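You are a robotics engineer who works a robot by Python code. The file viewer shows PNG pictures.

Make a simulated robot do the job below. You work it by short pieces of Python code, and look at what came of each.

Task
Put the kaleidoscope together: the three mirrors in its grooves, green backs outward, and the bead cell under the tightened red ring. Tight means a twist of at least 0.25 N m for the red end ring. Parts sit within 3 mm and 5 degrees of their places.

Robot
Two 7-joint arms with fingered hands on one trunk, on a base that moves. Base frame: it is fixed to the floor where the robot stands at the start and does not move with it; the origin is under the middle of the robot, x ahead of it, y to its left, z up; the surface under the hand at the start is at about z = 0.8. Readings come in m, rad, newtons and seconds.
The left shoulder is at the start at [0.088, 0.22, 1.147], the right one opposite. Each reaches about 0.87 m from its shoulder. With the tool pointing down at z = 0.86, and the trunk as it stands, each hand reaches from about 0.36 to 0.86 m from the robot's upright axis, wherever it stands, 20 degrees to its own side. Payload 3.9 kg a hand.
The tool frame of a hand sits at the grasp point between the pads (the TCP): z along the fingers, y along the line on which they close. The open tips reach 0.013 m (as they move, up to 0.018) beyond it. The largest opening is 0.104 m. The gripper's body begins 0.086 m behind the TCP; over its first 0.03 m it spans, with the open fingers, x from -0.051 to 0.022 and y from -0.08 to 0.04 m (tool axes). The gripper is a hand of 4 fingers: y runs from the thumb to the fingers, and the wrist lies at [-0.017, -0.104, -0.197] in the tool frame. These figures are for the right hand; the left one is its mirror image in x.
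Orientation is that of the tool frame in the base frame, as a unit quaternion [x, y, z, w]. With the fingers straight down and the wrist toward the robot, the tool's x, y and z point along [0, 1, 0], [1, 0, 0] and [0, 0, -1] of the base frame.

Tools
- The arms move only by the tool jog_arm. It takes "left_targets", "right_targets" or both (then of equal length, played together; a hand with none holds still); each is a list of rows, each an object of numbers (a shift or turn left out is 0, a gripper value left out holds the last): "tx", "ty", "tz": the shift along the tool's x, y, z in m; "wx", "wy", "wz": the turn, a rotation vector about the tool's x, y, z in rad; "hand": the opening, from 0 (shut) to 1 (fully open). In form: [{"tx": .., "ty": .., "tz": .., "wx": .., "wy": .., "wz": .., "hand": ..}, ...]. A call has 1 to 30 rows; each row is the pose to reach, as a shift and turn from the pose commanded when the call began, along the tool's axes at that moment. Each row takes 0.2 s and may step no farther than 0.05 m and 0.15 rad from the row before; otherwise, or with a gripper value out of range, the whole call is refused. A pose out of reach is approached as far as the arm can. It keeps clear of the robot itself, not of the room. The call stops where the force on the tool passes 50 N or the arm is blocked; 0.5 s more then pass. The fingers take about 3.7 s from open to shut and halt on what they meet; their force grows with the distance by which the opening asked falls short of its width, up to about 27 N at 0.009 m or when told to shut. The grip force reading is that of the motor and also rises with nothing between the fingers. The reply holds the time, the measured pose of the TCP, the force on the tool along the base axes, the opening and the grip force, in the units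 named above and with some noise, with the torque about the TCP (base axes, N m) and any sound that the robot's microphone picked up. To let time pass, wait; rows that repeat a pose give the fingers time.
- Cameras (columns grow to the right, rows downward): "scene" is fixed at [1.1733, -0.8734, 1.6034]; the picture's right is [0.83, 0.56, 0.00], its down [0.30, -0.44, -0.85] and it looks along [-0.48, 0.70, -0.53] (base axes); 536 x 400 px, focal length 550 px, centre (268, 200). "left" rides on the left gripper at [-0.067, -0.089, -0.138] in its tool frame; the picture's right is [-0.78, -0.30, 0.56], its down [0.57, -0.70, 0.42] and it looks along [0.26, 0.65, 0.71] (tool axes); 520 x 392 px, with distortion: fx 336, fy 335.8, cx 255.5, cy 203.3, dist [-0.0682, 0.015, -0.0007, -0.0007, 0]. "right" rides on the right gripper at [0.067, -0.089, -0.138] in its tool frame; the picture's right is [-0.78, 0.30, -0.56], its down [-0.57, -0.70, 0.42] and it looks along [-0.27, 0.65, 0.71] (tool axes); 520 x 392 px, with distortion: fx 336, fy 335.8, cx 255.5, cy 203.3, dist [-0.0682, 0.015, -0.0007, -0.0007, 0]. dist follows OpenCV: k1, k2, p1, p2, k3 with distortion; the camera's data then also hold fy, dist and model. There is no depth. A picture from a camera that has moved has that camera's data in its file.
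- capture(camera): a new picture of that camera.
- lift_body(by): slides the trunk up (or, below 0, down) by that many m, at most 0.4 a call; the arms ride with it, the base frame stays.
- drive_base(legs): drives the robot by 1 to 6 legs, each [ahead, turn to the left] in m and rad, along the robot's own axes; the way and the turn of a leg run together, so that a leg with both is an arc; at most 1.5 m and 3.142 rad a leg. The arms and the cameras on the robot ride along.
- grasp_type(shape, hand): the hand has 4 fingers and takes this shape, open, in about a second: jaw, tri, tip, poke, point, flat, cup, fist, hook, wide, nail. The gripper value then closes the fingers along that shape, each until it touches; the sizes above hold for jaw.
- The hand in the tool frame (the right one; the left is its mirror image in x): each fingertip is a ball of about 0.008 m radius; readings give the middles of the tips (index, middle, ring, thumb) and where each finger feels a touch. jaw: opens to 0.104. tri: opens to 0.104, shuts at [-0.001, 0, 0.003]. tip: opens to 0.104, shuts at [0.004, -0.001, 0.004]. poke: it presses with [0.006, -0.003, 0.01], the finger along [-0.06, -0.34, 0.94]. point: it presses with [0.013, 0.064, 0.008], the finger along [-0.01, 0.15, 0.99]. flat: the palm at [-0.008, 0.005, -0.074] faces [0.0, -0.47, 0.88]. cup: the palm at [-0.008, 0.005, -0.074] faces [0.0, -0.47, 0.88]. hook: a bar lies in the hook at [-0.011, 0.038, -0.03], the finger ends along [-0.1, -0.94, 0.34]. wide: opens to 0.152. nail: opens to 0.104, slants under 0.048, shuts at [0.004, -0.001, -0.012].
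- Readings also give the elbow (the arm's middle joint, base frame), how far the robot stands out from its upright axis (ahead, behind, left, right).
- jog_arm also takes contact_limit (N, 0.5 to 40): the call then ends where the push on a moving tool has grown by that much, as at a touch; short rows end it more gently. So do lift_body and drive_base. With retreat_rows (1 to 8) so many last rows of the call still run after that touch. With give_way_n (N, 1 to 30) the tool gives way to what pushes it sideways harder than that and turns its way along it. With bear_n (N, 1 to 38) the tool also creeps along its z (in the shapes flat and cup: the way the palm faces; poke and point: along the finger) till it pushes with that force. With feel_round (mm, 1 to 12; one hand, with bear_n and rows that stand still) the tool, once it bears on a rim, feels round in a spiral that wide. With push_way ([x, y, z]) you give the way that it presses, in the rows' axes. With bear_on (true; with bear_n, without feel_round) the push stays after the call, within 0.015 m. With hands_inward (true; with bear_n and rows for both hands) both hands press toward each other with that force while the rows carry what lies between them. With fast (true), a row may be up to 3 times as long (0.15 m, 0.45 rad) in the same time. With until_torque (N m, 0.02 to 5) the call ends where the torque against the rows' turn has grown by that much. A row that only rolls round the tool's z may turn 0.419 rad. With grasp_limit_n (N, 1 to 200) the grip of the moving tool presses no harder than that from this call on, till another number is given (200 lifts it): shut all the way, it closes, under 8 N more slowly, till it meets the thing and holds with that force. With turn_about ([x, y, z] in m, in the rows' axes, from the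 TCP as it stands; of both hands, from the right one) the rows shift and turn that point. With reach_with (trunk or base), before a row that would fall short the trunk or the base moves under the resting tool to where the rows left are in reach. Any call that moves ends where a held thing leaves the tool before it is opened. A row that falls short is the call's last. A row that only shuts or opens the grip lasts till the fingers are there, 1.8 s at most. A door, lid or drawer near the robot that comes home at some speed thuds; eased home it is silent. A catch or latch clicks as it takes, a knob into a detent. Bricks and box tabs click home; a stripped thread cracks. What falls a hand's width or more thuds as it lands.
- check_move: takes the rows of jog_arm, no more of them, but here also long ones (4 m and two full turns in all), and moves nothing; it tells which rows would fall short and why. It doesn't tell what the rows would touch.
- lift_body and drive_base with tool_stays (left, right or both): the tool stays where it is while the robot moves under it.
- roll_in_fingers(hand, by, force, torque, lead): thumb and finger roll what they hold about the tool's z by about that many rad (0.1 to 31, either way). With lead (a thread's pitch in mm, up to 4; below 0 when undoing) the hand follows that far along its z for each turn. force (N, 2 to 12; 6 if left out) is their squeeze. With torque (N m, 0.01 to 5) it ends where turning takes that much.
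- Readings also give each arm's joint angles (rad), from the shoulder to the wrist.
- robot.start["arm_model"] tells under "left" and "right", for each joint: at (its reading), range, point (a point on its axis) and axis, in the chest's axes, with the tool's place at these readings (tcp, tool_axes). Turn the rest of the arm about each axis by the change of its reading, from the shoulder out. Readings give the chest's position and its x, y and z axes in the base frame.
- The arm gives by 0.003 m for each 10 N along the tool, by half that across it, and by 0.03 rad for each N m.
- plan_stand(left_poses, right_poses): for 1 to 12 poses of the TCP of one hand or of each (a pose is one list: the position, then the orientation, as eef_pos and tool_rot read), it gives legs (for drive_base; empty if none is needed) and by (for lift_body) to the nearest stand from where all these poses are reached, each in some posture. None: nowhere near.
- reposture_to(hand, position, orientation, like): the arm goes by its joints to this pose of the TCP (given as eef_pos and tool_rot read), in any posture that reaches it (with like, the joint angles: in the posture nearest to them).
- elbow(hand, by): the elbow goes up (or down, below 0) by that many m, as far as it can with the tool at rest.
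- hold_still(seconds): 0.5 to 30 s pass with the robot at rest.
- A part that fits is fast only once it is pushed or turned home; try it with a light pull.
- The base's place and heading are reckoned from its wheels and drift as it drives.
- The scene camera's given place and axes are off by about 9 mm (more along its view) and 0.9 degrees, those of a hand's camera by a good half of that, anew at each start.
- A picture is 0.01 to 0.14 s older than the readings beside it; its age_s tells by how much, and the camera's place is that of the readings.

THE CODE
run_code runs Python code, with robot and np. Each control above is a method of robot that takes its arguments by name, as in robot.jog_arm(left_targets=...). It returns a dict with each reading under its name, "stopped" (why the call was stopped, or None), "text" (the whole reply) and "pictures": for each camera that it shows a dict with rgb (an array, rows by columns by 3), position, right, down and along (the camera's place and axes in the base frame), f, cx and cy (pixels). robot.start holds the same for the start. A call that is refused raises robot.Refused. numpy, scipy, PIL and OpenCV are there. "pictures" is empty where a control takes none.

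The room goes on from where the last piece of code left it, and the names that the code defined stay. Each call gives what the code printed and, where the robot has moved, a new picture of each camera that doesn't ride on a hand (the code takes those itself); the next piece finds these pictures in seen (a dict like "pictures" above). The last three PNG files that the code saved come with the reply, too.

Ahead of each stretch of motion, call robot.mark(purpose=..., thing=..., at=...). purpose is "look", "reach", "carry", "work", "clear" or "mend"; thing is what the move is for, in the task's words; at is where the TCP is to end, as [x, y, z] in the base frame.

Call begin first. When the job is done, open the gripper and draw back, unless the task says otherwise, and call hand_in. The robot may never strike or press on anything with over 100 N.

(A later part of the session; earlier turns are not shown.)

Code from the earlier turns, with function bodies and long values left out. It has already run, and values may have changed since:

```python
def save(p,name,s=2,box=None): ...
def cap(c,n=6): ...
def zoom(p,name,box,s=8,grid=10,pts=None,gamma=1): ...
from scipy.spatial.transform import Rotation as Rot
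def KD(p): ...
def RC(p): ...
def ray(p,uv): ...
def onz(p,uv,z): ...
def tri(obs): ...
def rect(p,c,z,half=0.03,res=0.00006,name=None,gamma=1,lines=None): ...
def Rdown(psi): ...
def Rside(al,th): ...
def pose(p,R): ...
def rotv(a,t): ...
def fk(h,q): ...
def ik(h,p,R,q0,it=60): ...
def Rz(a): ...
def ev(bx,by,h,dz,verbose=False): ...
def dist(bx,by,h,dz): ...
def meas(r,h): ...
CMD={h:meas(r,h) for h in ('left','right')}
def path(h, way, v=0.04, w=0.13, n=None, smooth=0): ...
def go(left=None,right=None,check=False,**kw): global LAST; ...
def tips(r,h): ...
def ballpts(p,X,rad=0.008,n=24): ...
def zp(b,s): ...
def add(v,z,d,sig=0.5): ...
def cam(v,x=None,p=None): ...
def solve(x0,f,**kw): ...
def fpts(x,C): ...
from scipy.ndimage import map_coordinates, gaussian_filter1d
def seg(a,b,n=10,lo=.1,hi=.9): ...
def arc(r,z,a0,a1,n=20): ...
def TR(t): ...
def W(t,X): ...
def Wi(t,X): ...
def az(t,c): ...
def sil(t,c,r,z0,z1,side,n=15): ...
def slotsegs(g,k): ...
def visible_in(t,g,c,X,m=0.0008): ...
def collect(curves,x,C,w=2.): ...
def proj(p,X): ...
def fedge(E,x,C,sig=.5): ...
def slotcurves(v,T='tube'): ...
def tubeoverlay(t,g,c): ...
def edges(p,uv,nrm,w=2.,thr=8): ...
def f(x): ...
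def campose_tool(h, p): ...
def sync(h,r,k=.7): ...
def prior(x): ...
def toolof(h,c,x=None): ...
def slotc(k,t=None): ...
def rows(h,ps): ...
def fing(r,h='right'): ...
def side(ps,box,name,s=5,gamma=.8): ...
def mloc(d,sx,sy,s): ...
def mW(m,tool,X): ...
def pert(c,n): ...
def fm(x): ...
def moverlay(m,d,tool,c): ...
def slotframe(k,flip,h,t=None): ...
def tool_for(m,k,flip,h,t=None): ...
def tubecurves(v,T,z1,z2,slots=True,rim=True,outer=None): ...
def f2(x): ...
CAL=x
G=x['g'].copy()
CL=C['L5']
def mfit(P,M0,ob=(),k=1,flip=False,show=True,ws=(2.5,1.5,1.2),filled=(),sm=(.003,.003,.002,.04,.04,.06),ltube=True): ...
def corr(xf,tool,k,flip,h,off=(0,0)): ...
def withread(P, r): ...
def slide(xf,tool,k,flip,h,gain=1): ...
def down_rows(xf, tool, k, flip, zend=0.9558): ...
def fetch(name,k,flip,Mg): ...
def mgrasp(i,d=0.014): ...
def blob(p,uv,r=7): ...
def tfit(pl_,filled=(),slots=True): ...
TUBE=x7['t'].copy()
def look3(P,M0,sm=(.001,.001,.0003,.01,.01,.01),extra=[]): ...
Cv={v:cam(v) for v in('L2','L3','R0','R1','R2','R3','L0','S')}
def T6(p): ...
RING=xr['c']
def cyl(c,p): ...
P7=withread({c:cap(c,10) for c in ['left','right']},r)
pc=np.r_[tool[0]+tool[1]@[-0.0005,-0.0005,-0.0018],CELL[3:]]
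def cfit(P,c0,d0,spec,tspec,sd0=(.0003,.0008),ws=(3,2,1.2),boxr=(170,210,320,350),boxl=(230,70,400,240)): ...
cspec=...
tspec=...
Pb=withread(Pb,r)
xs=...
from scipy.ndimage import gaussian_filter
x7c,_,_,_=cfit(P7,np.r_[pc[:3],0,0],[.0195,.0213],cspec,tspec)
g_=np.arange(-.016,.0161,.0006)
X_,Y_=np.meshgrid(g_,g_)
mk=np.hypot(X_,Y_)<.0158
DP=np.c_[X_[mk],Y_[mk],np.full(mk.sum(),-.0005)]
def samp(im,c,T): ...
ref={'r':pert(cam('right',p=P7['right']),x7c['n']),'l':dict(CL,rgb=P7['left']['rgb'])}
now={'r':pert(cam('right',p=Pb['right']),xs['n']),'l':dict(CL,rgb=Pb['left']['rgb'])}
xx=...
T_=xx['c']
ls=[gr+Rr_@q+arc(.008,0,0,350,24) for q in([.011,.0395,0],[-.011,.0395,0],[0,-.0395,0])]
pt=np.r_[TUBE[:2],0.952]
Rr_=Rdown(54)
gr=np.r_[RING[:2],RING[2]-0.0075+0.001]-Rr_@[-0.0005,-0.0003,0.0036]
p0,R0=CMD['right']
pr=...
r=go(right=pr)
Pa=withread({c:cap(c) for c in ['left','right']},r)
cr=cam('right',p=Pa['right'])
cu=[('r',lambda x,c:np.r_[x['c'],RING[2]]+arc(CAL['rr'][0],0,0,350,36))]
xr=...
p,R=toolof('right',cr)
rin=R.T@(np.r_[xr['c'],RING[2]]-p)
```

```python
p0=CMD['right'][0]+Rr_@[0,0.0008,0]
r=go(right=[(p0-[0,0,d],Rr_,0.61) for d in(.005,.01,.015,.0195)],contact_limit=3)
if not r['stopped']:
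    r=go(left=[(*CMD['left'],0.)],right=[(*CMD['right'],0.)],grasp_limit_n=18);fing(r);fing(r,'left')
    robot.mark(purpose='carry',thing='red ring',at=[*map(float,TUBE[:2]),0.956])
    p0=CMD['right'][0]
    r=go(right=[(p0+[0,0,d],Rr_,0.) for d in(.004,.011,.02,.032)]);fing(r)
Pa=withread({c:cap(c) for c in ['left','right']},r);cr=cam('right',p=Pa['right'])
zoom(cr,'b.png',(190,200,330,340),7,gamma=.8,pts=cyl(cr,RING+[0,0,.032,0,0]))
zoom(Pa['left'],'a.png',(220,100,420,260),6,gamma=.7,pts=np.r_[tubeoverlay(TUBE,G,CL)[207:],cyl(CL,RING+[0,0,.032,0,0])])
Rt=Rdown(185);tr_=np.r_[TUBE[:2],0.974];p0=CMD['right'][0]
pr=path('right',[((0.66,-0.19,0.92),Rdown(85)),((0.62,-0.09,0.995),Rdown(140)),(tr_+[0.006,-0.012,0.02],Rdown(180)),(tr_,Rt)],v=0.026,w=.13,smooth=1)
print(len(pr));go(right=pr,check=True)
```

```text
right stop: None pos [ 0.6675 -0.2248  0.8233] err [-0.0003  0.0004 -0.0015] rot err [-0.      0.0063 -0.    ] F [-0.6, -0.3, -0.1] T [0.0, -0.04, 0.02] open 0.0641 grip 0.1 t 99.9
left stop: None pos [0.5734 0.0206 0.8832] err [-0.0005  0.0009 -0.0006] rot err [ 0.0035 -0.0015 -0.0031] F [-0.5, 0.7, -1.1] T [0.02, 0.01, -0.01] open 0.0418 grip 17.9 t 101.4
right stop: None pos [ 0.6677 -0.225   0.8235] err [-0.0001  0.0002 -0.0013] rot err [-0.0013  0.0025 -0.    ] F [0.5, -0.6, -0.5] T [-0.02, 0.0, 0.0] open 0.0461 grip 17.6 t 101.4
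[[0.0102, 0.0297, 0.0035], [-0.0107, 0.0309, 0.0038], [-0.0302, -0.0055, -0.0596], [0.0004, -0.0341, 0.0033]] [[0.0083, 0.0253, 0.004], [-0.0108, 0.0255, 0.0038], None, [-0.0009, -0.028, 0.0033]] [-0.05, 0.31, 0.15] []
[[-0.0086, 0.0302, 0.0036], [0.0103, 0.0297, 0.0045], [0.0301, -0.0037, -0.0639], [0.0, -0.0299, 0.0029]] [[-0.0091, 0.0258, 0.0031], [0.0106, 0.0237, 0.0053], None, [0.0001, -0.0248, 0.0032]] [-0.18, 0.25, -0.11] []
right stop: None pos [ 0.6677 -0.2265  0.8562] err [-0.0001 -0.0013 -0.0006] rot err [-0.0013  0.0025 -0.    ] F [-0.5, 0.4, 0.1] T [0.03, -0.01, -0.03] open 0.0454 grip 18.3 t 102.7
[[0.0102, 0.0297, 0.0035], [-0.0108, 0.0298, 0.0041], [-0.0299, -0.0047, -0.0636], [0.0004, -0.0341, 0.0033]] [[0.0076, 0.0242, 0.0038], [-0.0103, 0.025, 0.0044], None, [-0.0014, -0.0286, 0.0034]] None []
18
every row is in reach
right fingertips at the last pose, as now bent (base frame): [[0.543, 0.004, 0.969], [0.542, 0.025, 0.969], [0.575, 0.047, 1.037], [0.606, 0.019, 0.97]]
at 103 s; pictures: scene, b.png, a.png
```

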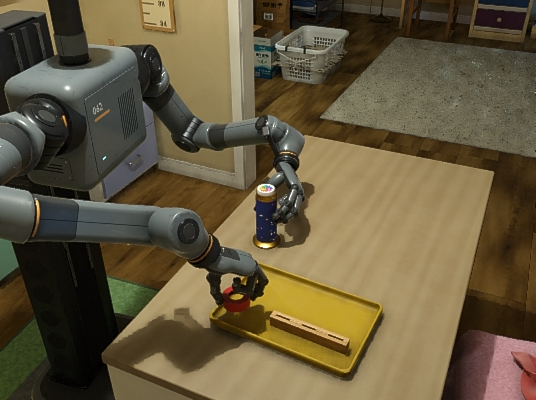

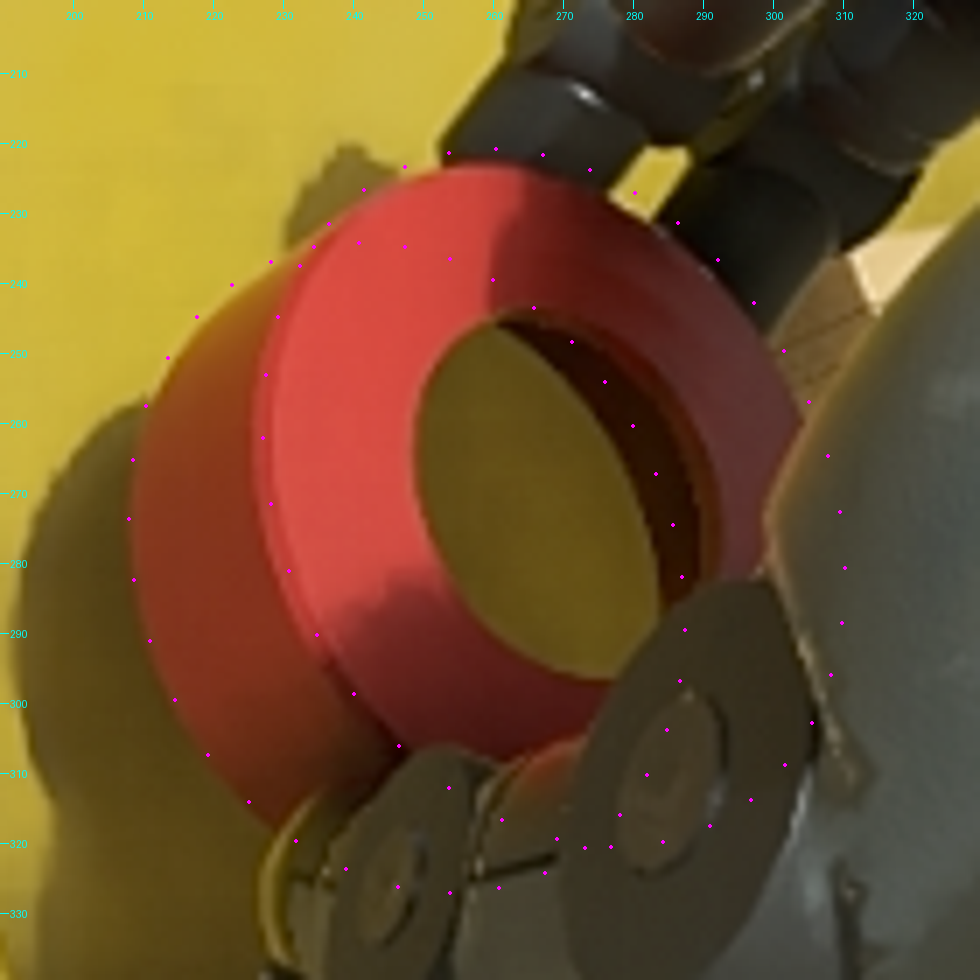

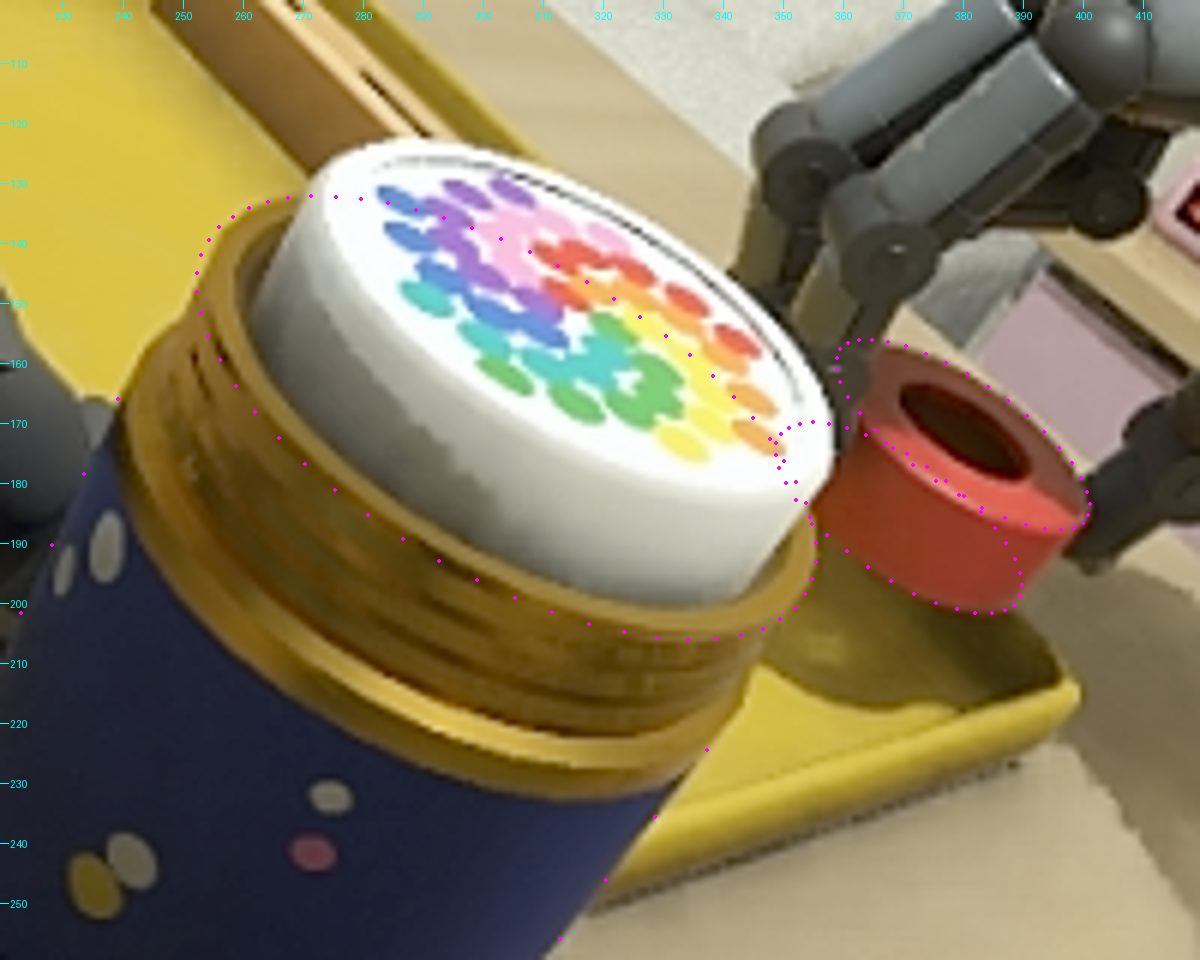

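```python
r=go(right=pr);fing(r);print(r['right_joint angles'],r['right_elbow'])
P7=withread({c:cap(c,10) for c in ['left','right']},r);cr=cam('right',p=P7['right']);tool=toolof('right',cr)
pc=np.r_[tool[0]+tool[1]@[-0.0005,-0.0012,-0.0032],RING[3:]]
zoom(cr,'a.png',(160,200,320,360),6,gamma=.7,pts=np.r_[cyl(cr,pc),tubeoverlay(TUBE,G,cr)[207:]])
zoom(P7['left'],'b.png',(220,50,420,250),5,gamma=.7,pts=np.r_[cyl(CL,pc),tubeoverlay(TUBE,G,CL)[207:]])
```

```text
right stop: None pos [0.572  0.0175 0.9718] err [-0.0003  0.0008 -0.0022] rot err [ 0.0028  0.0001 -0.001 ] F [-0.4, 0.2, 0.1] T [-0.04, -0.03, -0.05] open 0.0454 grip 17.7 t 106.8
[[0.0102, 0.0297, 0.0035], [-0.0108, 0.0298, 0.0041], [-0.0299, -0.0047, -0.0636], [0.0004, -0.0341, 0.0033]] [[0.0082, 0.0257, 0.0044], [-0.0107, 0.0256, 0.0035], None, [-0.0018, -0.0275, 0.0024]] None []
[1.524, 0.572, -1.175, 1.482, 2.248, -1.723, -1.614] [0.5833, -0.2923, 1.1681]
at 107 s; pictures: scene, a.png, b.png
```

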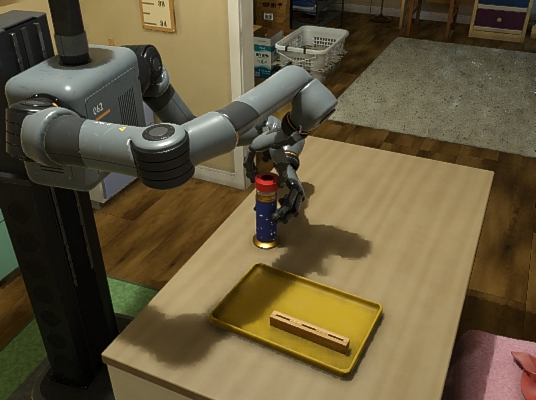

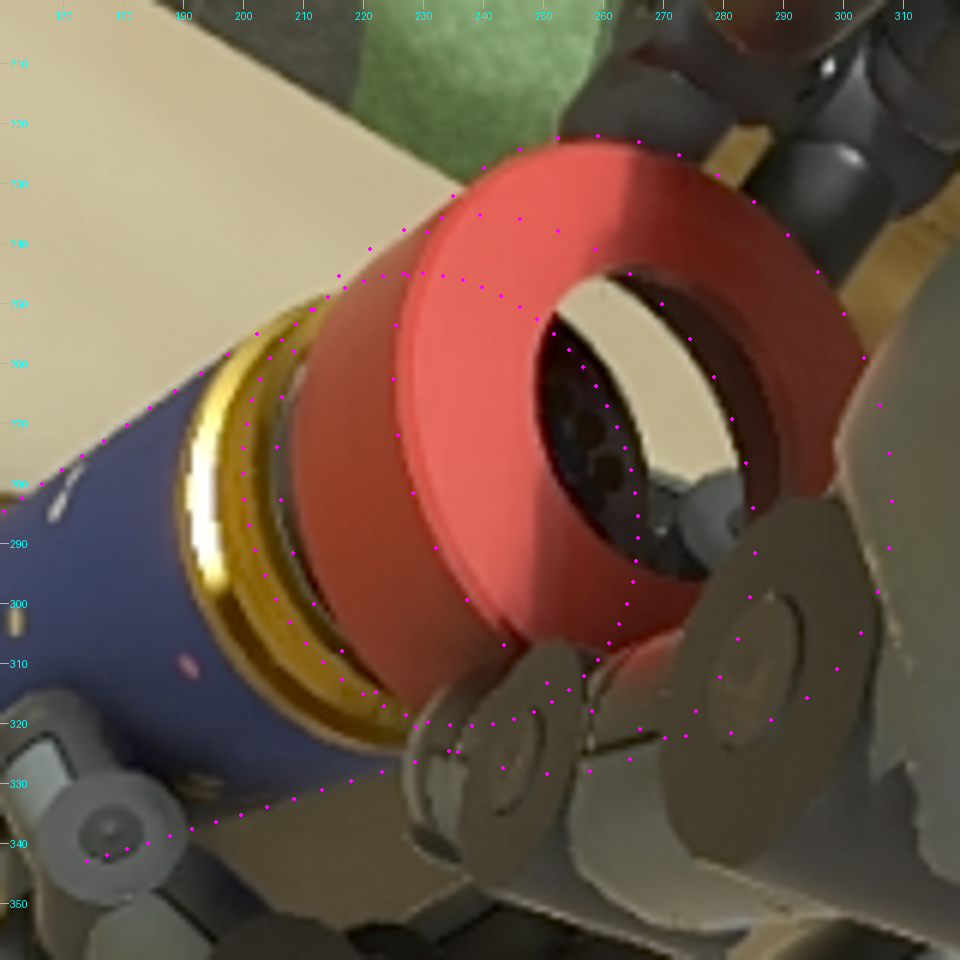

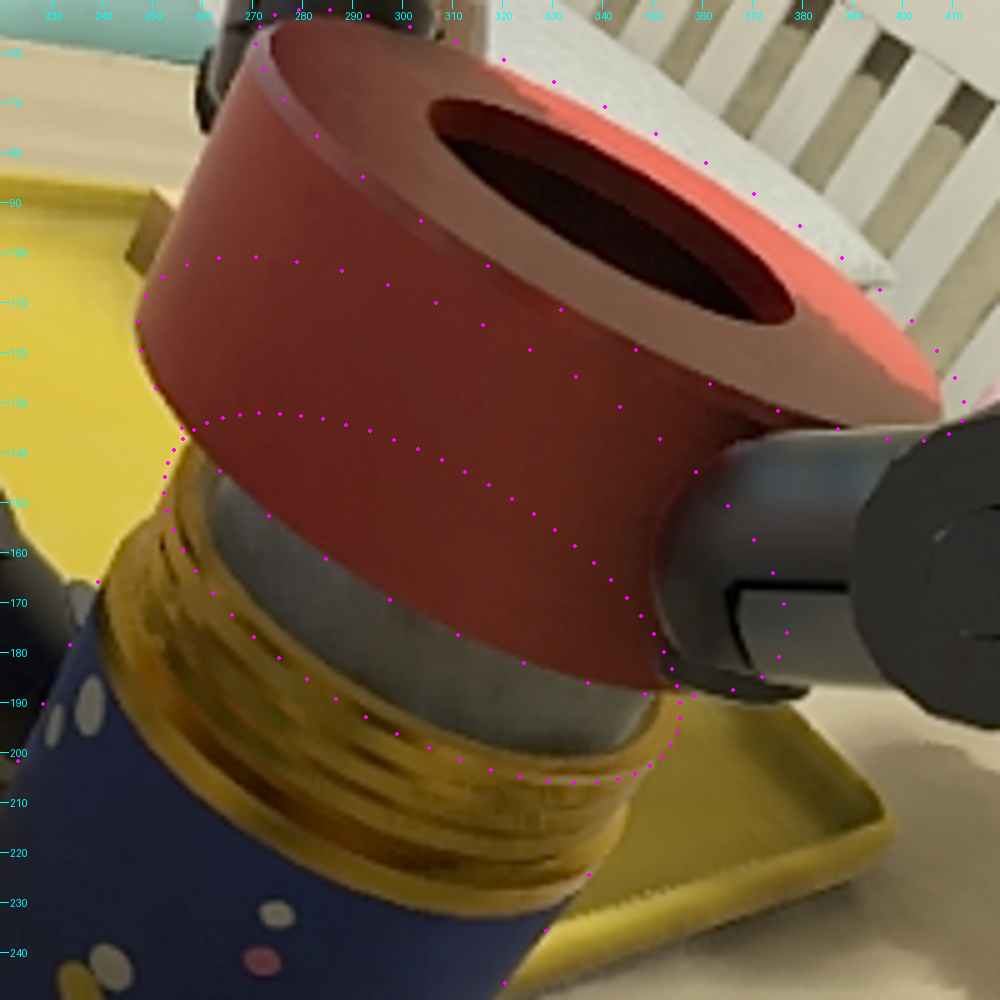

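```python
rspec=[('r','hole',(-100,100)),('r','bot',(-75,30)),('r','sil',(-1,-.018,-.003)),('l','hole',(0,345)),('l','bot',(-75,25)),('l','sil',(-1,-.018,-.003))]
tspec=tubecurves('r','t',None,(-.05,-.01),slots=False,rim=False)+tubecurves('l','t',(-.06,-.008),None,slots=False)
xr,off,h,tool=cfit(P7,np.r_[pc[:3]+[.0005,0.0005,-.0005],0,0],[.0278,.0205],rspec,tspec,ws=(4,3,2,1.2),boxr=(160,200,320,360),boxl=(230,50,420,240))
print(tool[1].T@(xr['c'][:3]-tool[0]))
```

```text
cost 10.5/154 top [0.573  0.0198 0.9752] tilt deg [ 0.9516 -0.0864] dims [27.8961 21.4652] n [ 0.2193 -0.1313 -0.6233 -0.1609 -0.1138 -0.0002] dt [-0.0248 -0.2347  0.0453  1.5502 -1.1694 -0.    ]
bottom offset from axis (world) mm [0.7625 3.7552] height over rim 12.113835875210164 sd [0.2187 0.2061 0.0811] [0.18   0.1998]
[-0.0011 -0.001  -0.0037]
at 107 s; pictures: a.png, b.png
```

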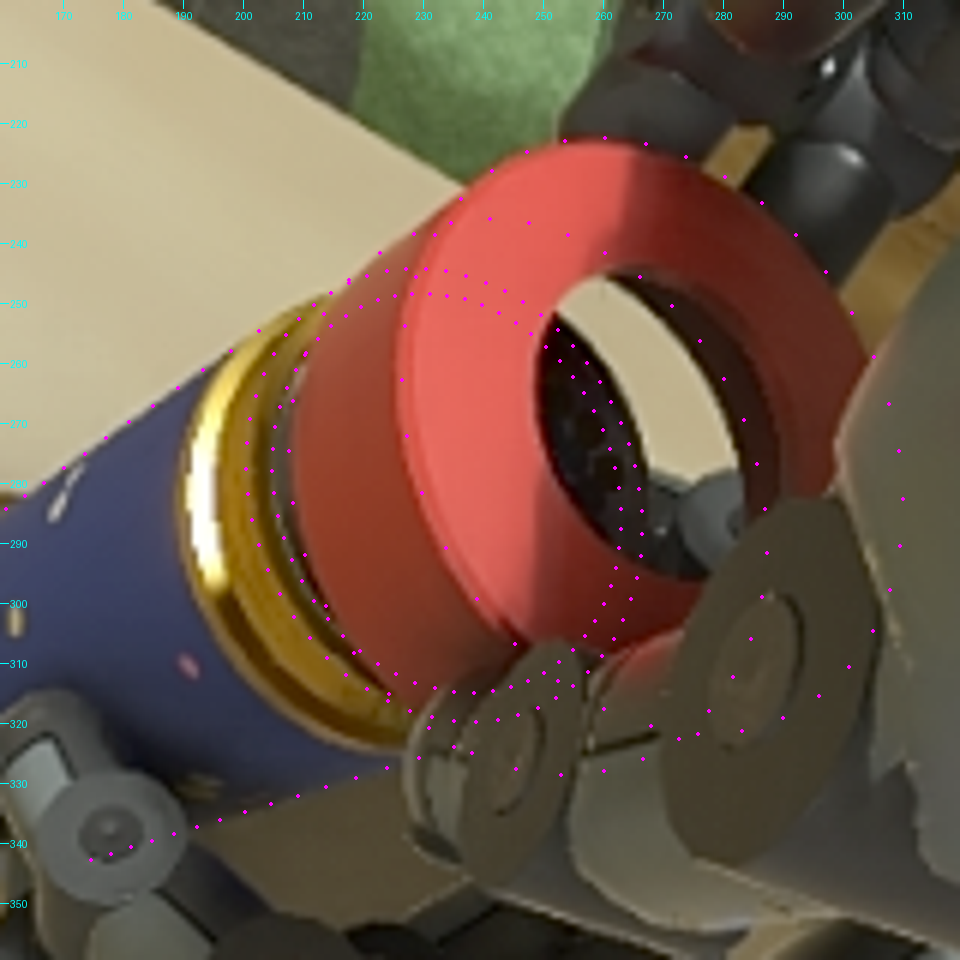

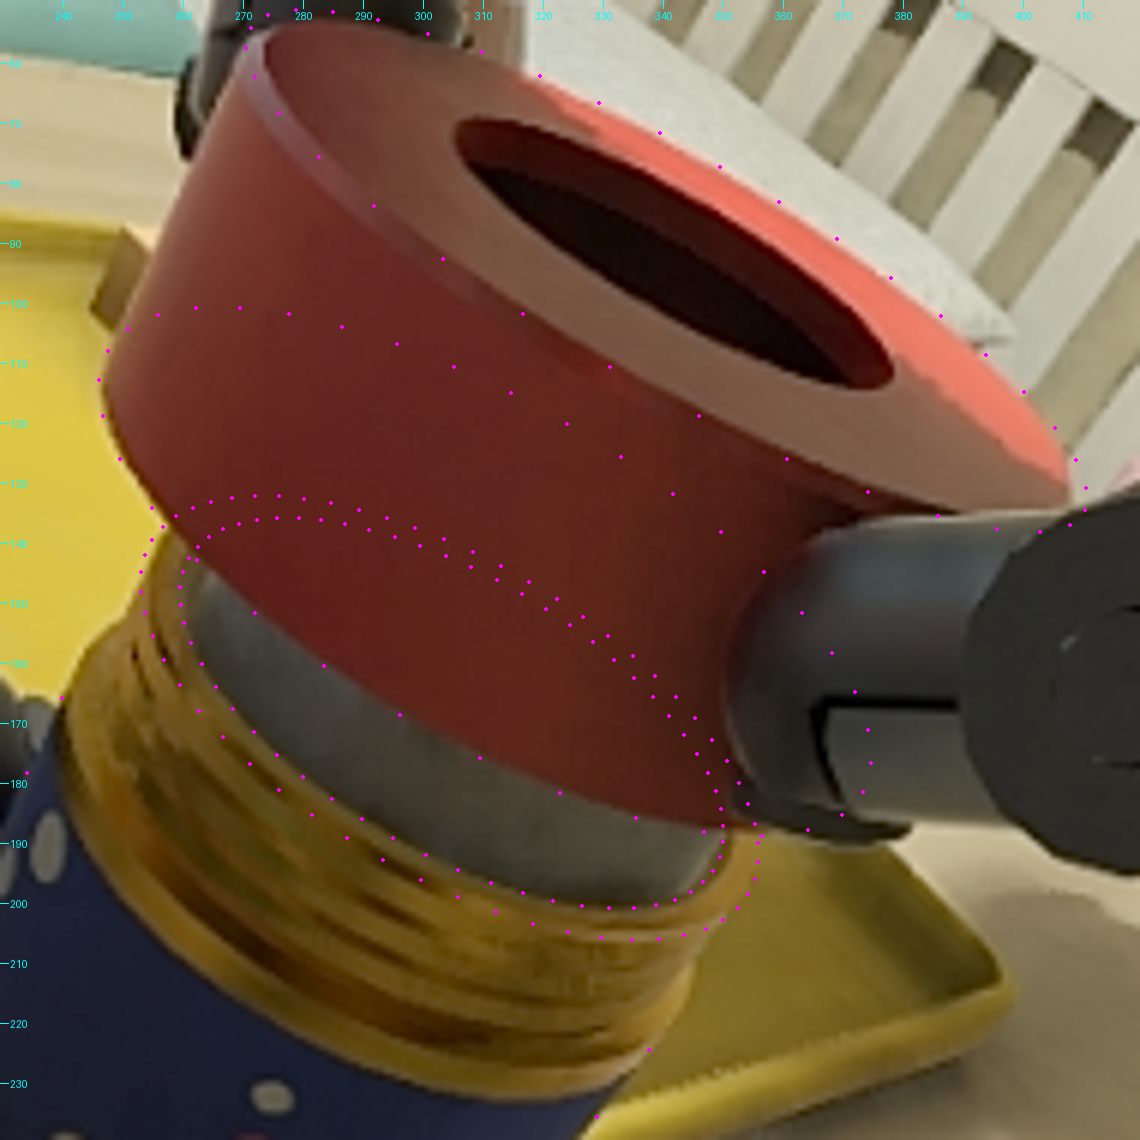

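```python
TUBE=(TUBE+xr['t'])/2
dR=Rot.from_rotvec([np.radians(-0.75),np.radians(0.1),0]).as_matrix()
bot=W(np.r_[xr['c'],0],np.array([0,0,-xr['d'][1]]))-tool[0]
d=-0.85*off+[0,0,0.002-h]
p1=CMD['right'][0]+d-(dR@bot-bot);R1=dR@CMD['right'][1]
r=go(right=[(p1+[0,0,z],R1,0.) for z in(.008,.004,0)],contact_limit=3)
P8=withread({c:cap(c,8) for c in ['left','right']},r)
def rfit(P,c0,spec=None): return cfit(P,c0,[.0279,.02145],spec or rspec,tspec,sd0=(.0001,.0002),ws=(4,3,2,1.2),boxr=(160,200,320,360),boxl=(220,70,410,250))
xr,off,h,tool=rfit(P8,np.r_[xr['c'][:3]+d,0.003,0])
```

```text
right stop: None pos [0.5727 0.0138 0.963 ] err [ 0.001   0.     -0.0009] rot err [-0.0053 -0.0011 -0.001 ] F [0.5, -0.6, 0.6] T [-0.06, -0.02, 0.01] open 0.0454 grip 17.6 t 107.9
cost 43.0/143 top [0.5726 0.0152 0.9661] tilt deg [-0.2398 -0.3087] dims [27.9225 21.7617] n [-1.1044 -0.2043 -1.3654  0.38    0.2598  0.2146] dt [-0.0499 -0.3041 -0.942  -0.7963 -7.3237  0.    ]
bottom offset from axis (world) mm [ 0.5704 -1.1404] height over rim 3.7302358991136533 sd [0.2485 0.2612 0.1185] [0.2177 0.2601]
at 108 s; pictures: scene, a.png, b.png
```

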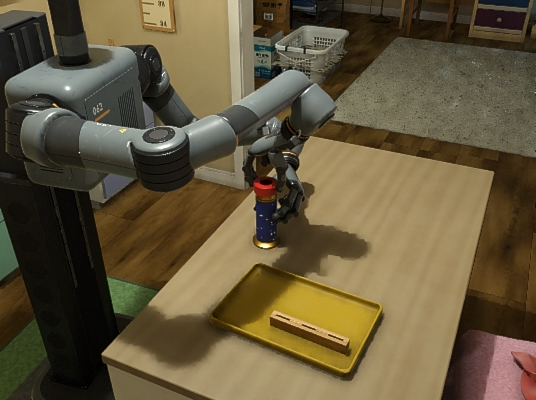

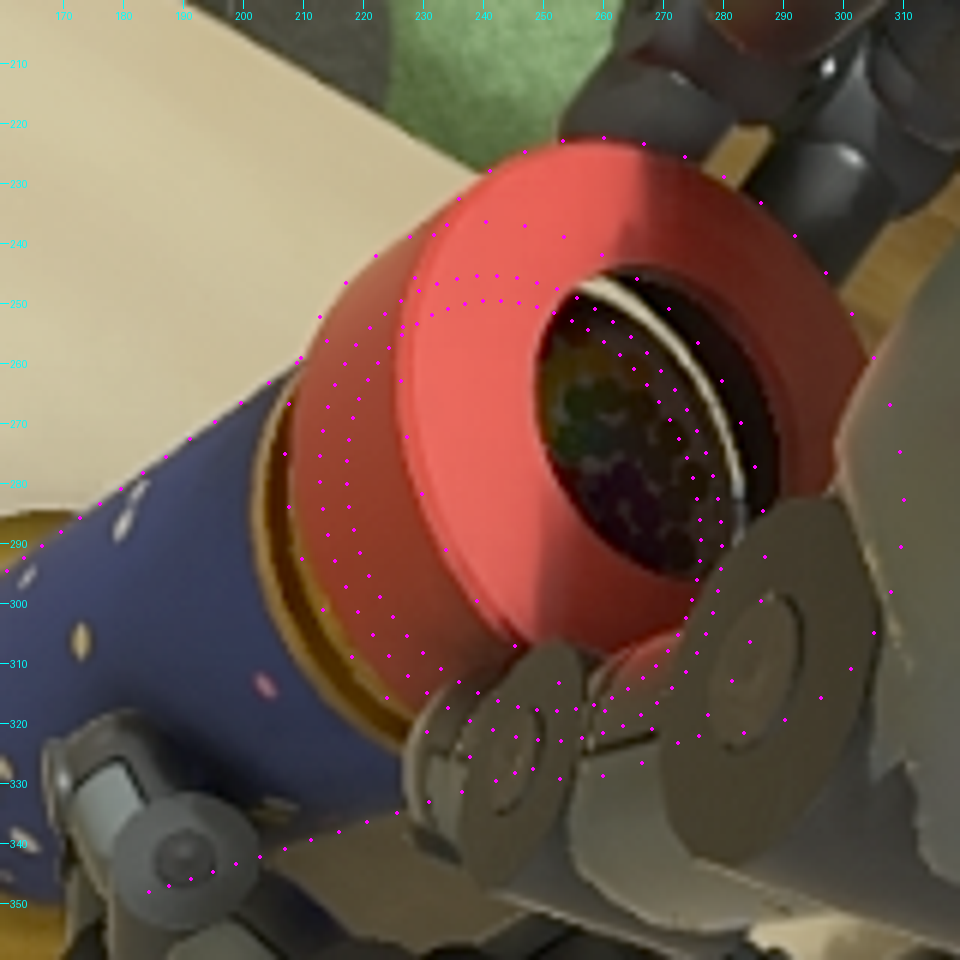

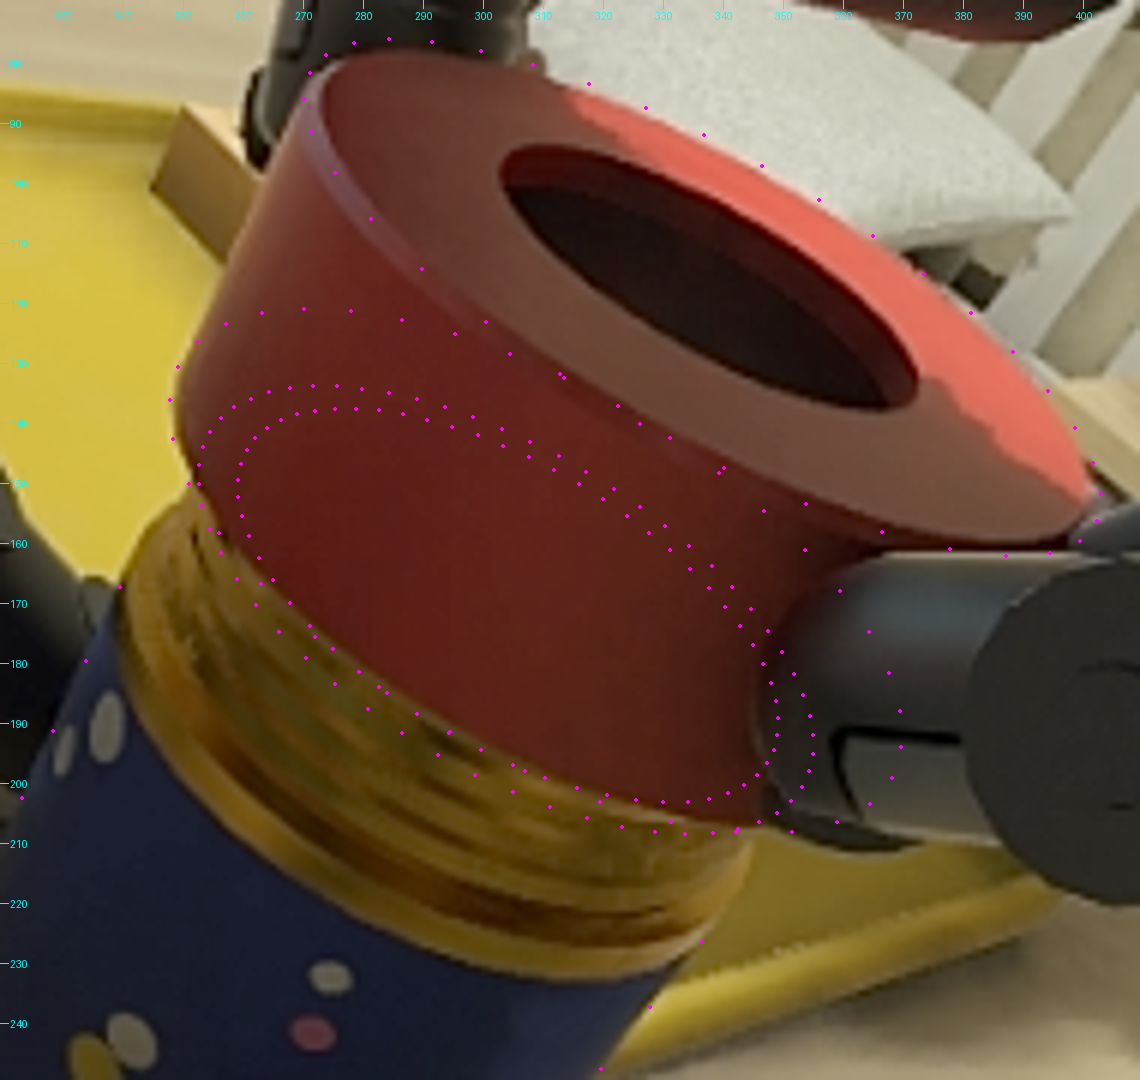

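```python
xr,off,h,tool=rfit(P8,xr['c'])
p1=CMD['right'][0]-0.75*off;R1=CMD['right'][1]
if np.linalg.norm(off)<0.002:
    r=go(right=[(p1-[0,0,z],R1,0.) for z in(.001,.0025,.004,.0055,.007,.0085,.010)],contact_limit=2.5);fing(r)
    P9=withread({c:cap(c,8) for c in ['left','right']},r)
    dz=r['right_eef_pos'][2]-0.963
    xr,off,h,tool=rfit(P9,np.r_[TUBE[:2],xr['c'][2]+dz,0.0,0])
```

```text
cost 42.4/143 top [0.5726 0.0152 0.9661] tilt deg [-0.2636 -0.3131] dims [27.9232 21.7649] n [-1.1449 -0.2029 -1.4346  0.3803  0.2679  0.2148] dt [-0.0416 -0.3206 -0.9549 -0.8177 -7.2474  0.    ]
bottom offset from axis (world) mm [ 0.574  -1.1506] height over rim 3.729842178687149 sd [0.2491 0.2615 0.119 ] [0.2186 0.2597]
right stop: stopped in row 5 (right hand): the force on the tool changed by as much as was asked; the commanded pose now lies on the row's line, as far along as the tool got pos [0.5719 0.0144 0.9613] err [ 0.0006 -0.0002  0.0074] rot err [-0.0053 -0.0011 -0.001 ] F [0.0, 0.2, 0.5] T [-0.01, -0.04, -0.02] open 0.0454 grip 18.0 t 109.5
[[0.0102, 0.0297, 0.0035], [-0.0108, 0.0298, 0.0041], [-0.0299, -0.0047, -0.0636], [0.0004, -0.0341, 0.0033]] [[0.0082, 0.0245, 0.0036], [-0.01, 0.0251, 0.0038], None, [-0.0013, -0.0289, 0.0033]] None []
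cost 14.3/138 top [0.572  0.0154 0.9629] tilt deg [ 0.3931 -0.1005] dims [27.9009 21.6281] n [-0.2579 -0.4324 -0.5968 -0.0241  0.0678  0.2103] dt [ 0.0763 -0.3619 -0.0001 -0.3489 -0.3233 -0.    ]
bottom offset from axis (world) mm [-0.3819 -0.6855] height over rim -0.2530651566611808 sd [0.2235 0.2348 0.1179] [0.2054 0.2407]
at 109 s; pictures: scene, a.png, b.png
```

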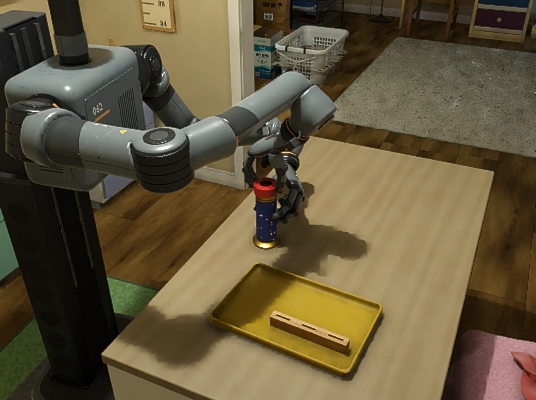

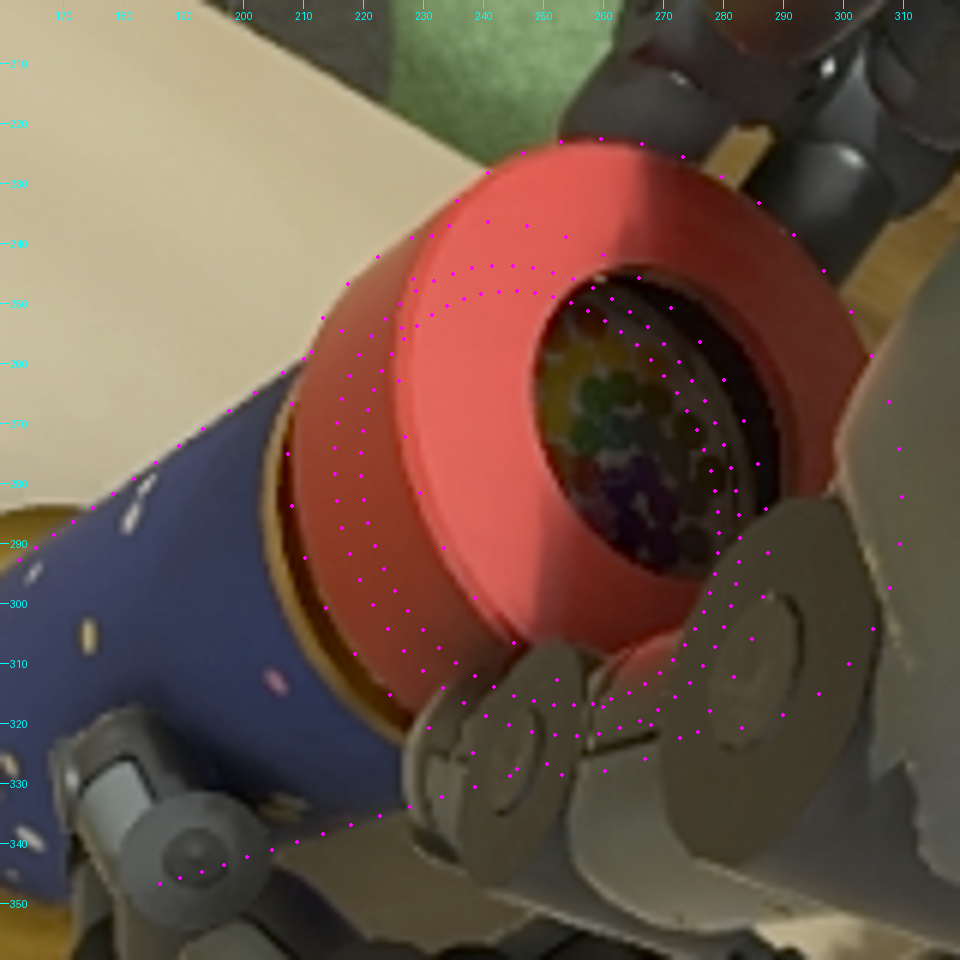

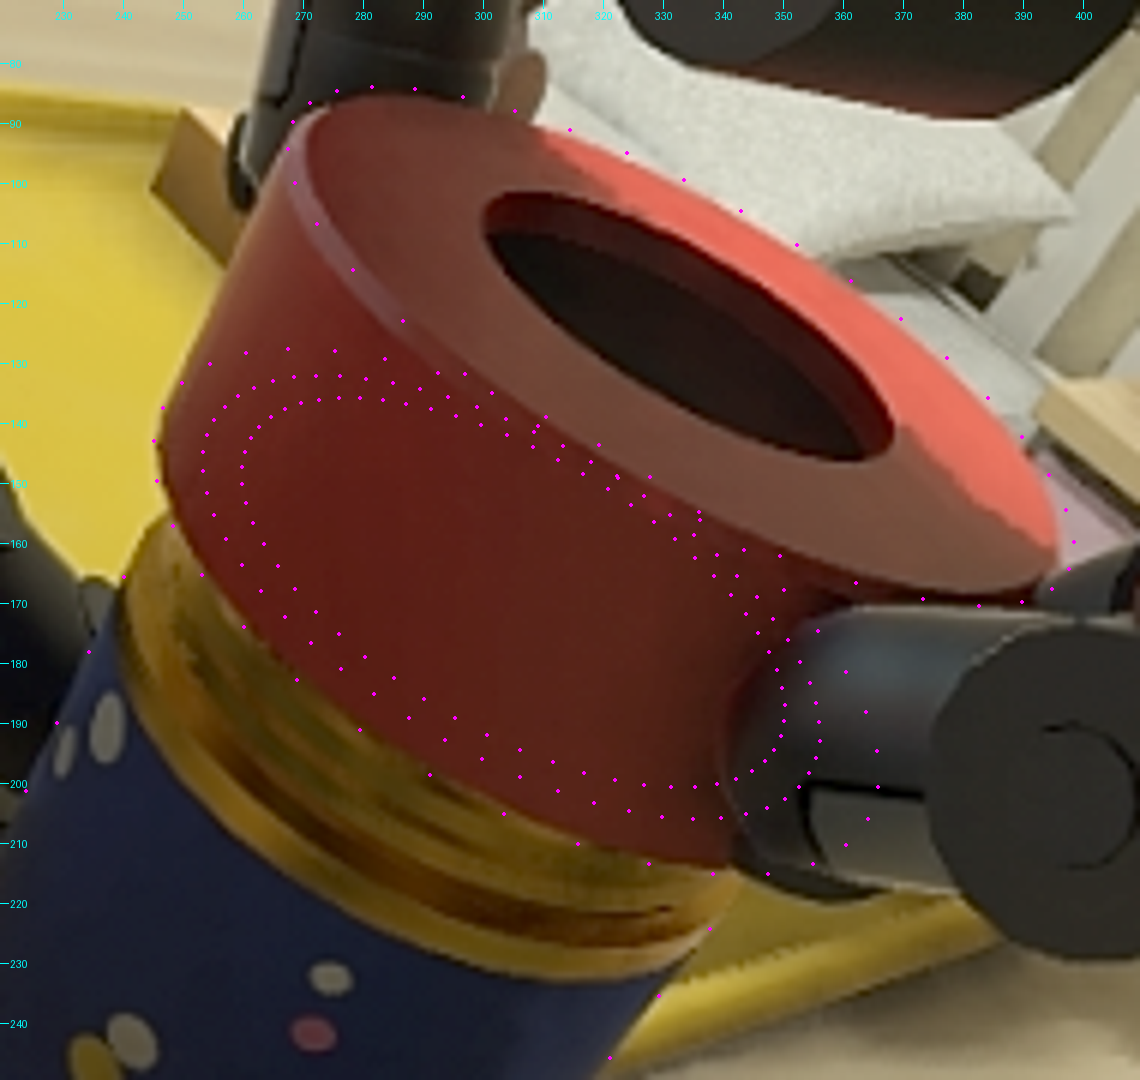

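```python
CMD['right']=(np.r_[p1[:2],0.961],R1)
p1=CMD['right'][0]+[0.0003,0.0009,0]
r=go(right=[(p1-[0,0,z],R1,0.) for z in(-.0003,.0007,.002,.0033,.0046,.006)],contact_limit=2.5);fing(r)
P10=withread({c:cap(c,8) for c in ['left','right']},r)
dz=r['right_eef_pos'][2]-0.9605
xr,off,h,tool=rfit(P10,np.r_[TUBE[:2],xr['c'][2]+dz,0.0,0])
```

```text
right stop: stopped in row 6 (right hand): the force on the tool changed by as much as was asked; the commanded pose now lies on the row's line, as far along as the tool got pos [0.5717 0.0164 0.9558] err [0.0001 0.0009 0.0008] rot err [-0.0053 -0.0011 -0.001 ] F [0.9, -1.1, -0.2] T [0.0, -0.03, 0.0] open 0.0456 grip 18.1 t 111.2
[[0.0097, 0.0301, 0.0037], [-0.0108, 0.0298, 0.0041], [-0.0299, -0.0047, -0.0636], [0.0004, -0.0341, 0.0033]] [[0.0076, 0.025, 0.0036], [-0.0101, 0.0253, 0.0036], None, [-0.0015, -0.0287, 0.0025]] None []
cost 24.0/134 top [0.5724 0.0161 0.9586] tilt deg [-0.2584 -0.5026] dims [27.9105 22.1484] n [-0.456  -1.0501 -0.7233 -0.1866  0.2533  0.3162] dt [ 0.158  -0.6367 -0.0002 -0.4332 -0.3434  0.    ]
bottom offset from axis (world) mm [0.1344 0.0712] height over rim -5.122601949122356 sd [0.2538 0.2689 0.1429] [0.2222 0.2862]
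at 111 s; pictures: scene, a.png, b.png
```

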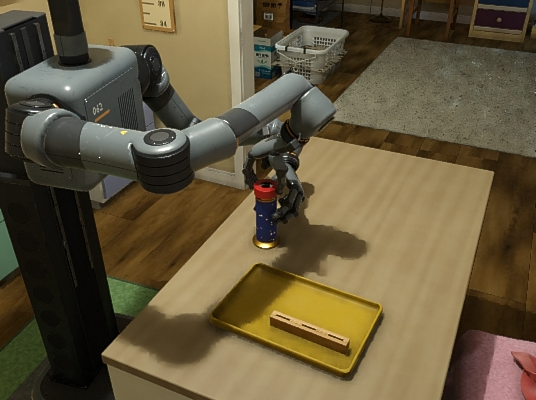

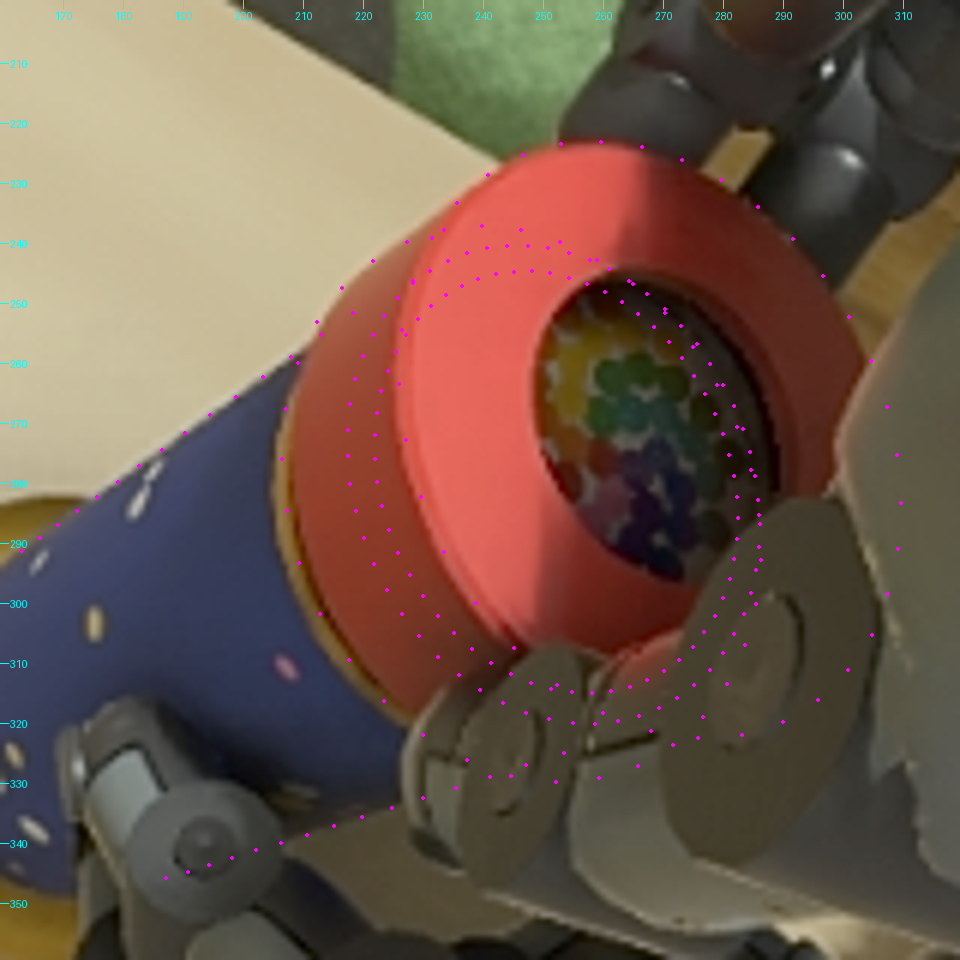

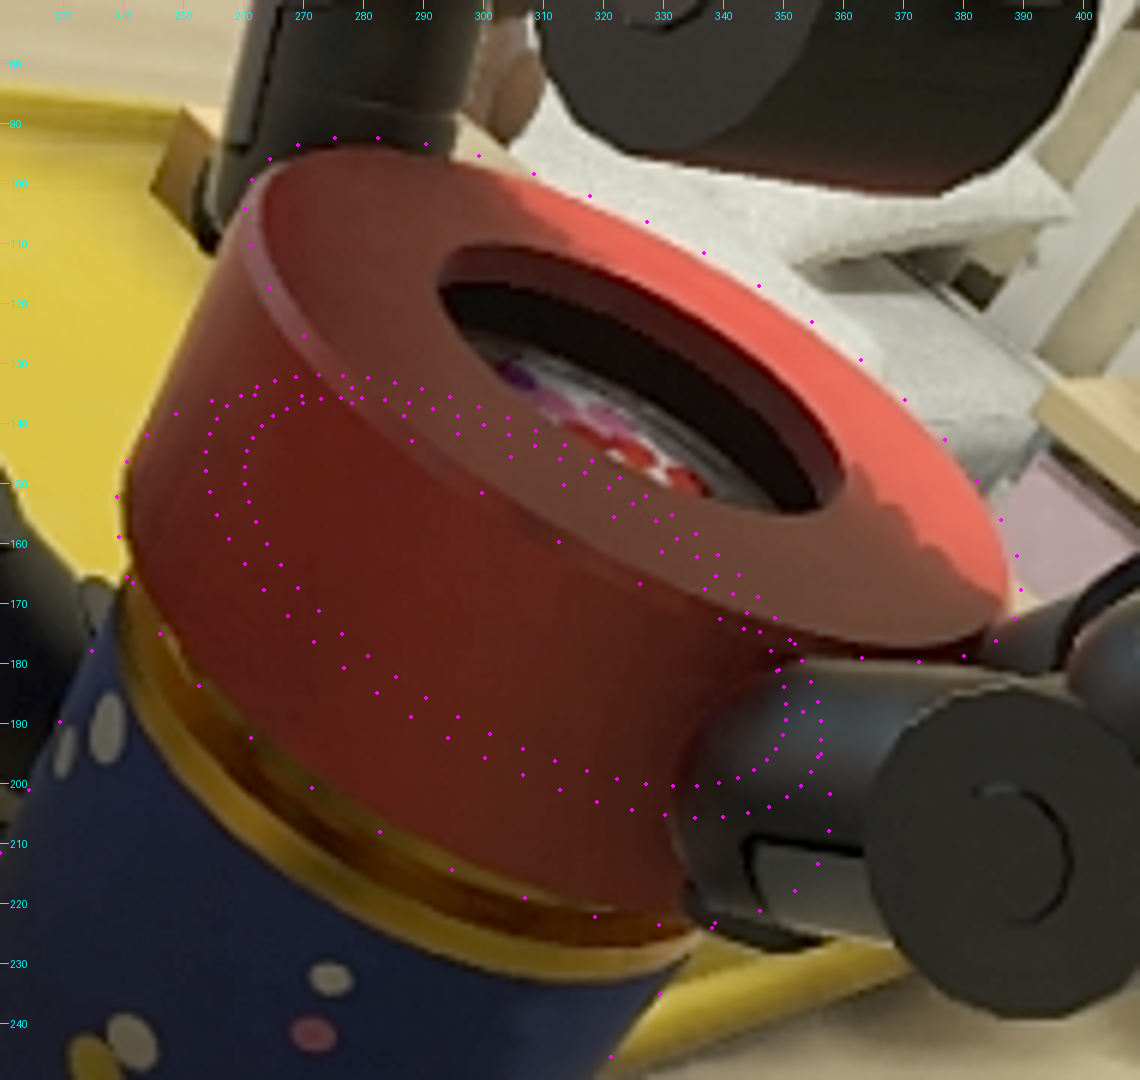

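```python
CMD['right']=(np.r_[p1[:2],0.956],R1)
AX=CMD['right'][0]+R1@[-0.0011,-0.001,0]
def turn(deg,o=0.,step=0.14,ax=None,dz=0):
    p0,R0=CMD['right'];ax=AX if ax is None else ax;n=int(np.ceil(abs(np.radians(deg))/step));c=np.r_[ax[:2],p0[2]]
    return [(c+Rz(np.radians(deg)*t)@(p0-c)+[0,0,dz*t],Rz(np.radians(deg)*t)@R0,o) for t in np.arange(1,n+1)/n]
def yaw(R): return np.degrees(np.arctan2(R[1,1],R[0,1]))
def screw(deg,**kw):
    pr=turn(deg,step=kw.pop('step',.14));p0,R0=CMD['right']
    r=go(right=pr,**kw);fing(r)
    a=(yaw(meas(r,'right')[1])-yaw(R0)+270)%360-270 if r['stopped'] else deg
    c=np.r_[AX[:2],p0[2]];p=c+Rz(np.radians(a))@(p0-c);p[2]=r['right_eef_pos'][2]+0.0005
    CMD['right']=(p,Rz(np.radians(a))@R0)
    print('turned',a,'yaw',yaw(meas(r,'right')[1]),'left F',r['left_wrist_force'],'T',r['left_ft_torque'],r['left_eef_pos'])
    print([l for l in r['text'].split('\n') if not l.startswith(('left_','right_','chest','trunk','robot x','stands','clock'))])
    return r
robot.mark(purpose='work',thing='red ring',at=[*map(float,AX[:2]),0.950])
r=screw(-95,bear_n=3,until_torque=0.25)
P11=withread({c:cap(c,6) for c in ['left','right']},r)
side([P10['left'],P11['left']],(220,80,400,260),'a.png',4,.7)
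side([P10['right'],P11['right']],(160,200,320,360),'b.png',4,.7)
```

```text
right stop: None pos [0.5726 0.017  0.9553] err [ 0.0012 -0.0007 -0.0007] rot err [ 0.0011  0.0011 -0.004 ] F [-0.1, 0.3, 2.6] T [0.03, 0.02, 0.04] open 0.0451 grip 18.1 t 114.1
[[0.0097, 0.0301, 0.0037], [-0.0108, 0.0298, 0.0041], [-0.0299, -0.0047, -0.0636], [0.0004, -0.0341, 0.0033]] [[0.0088, 0.0255, 0.0042], [-0.0103, 0.0246, 0.0035], None, [-0.0009, -0.0293, 0.0027]] None []
turned -95 yaw 89.76922331000968 left F [0.0, 0.0, -0.6] T [-0.05, -0.01, -0.05] [0.5732, 0.0206, 0.8833]
["right joints allow a turn about the tool's z of: [2.967, -3.316]"]
at 114 s; pictures: scene, a.png, b.png
```

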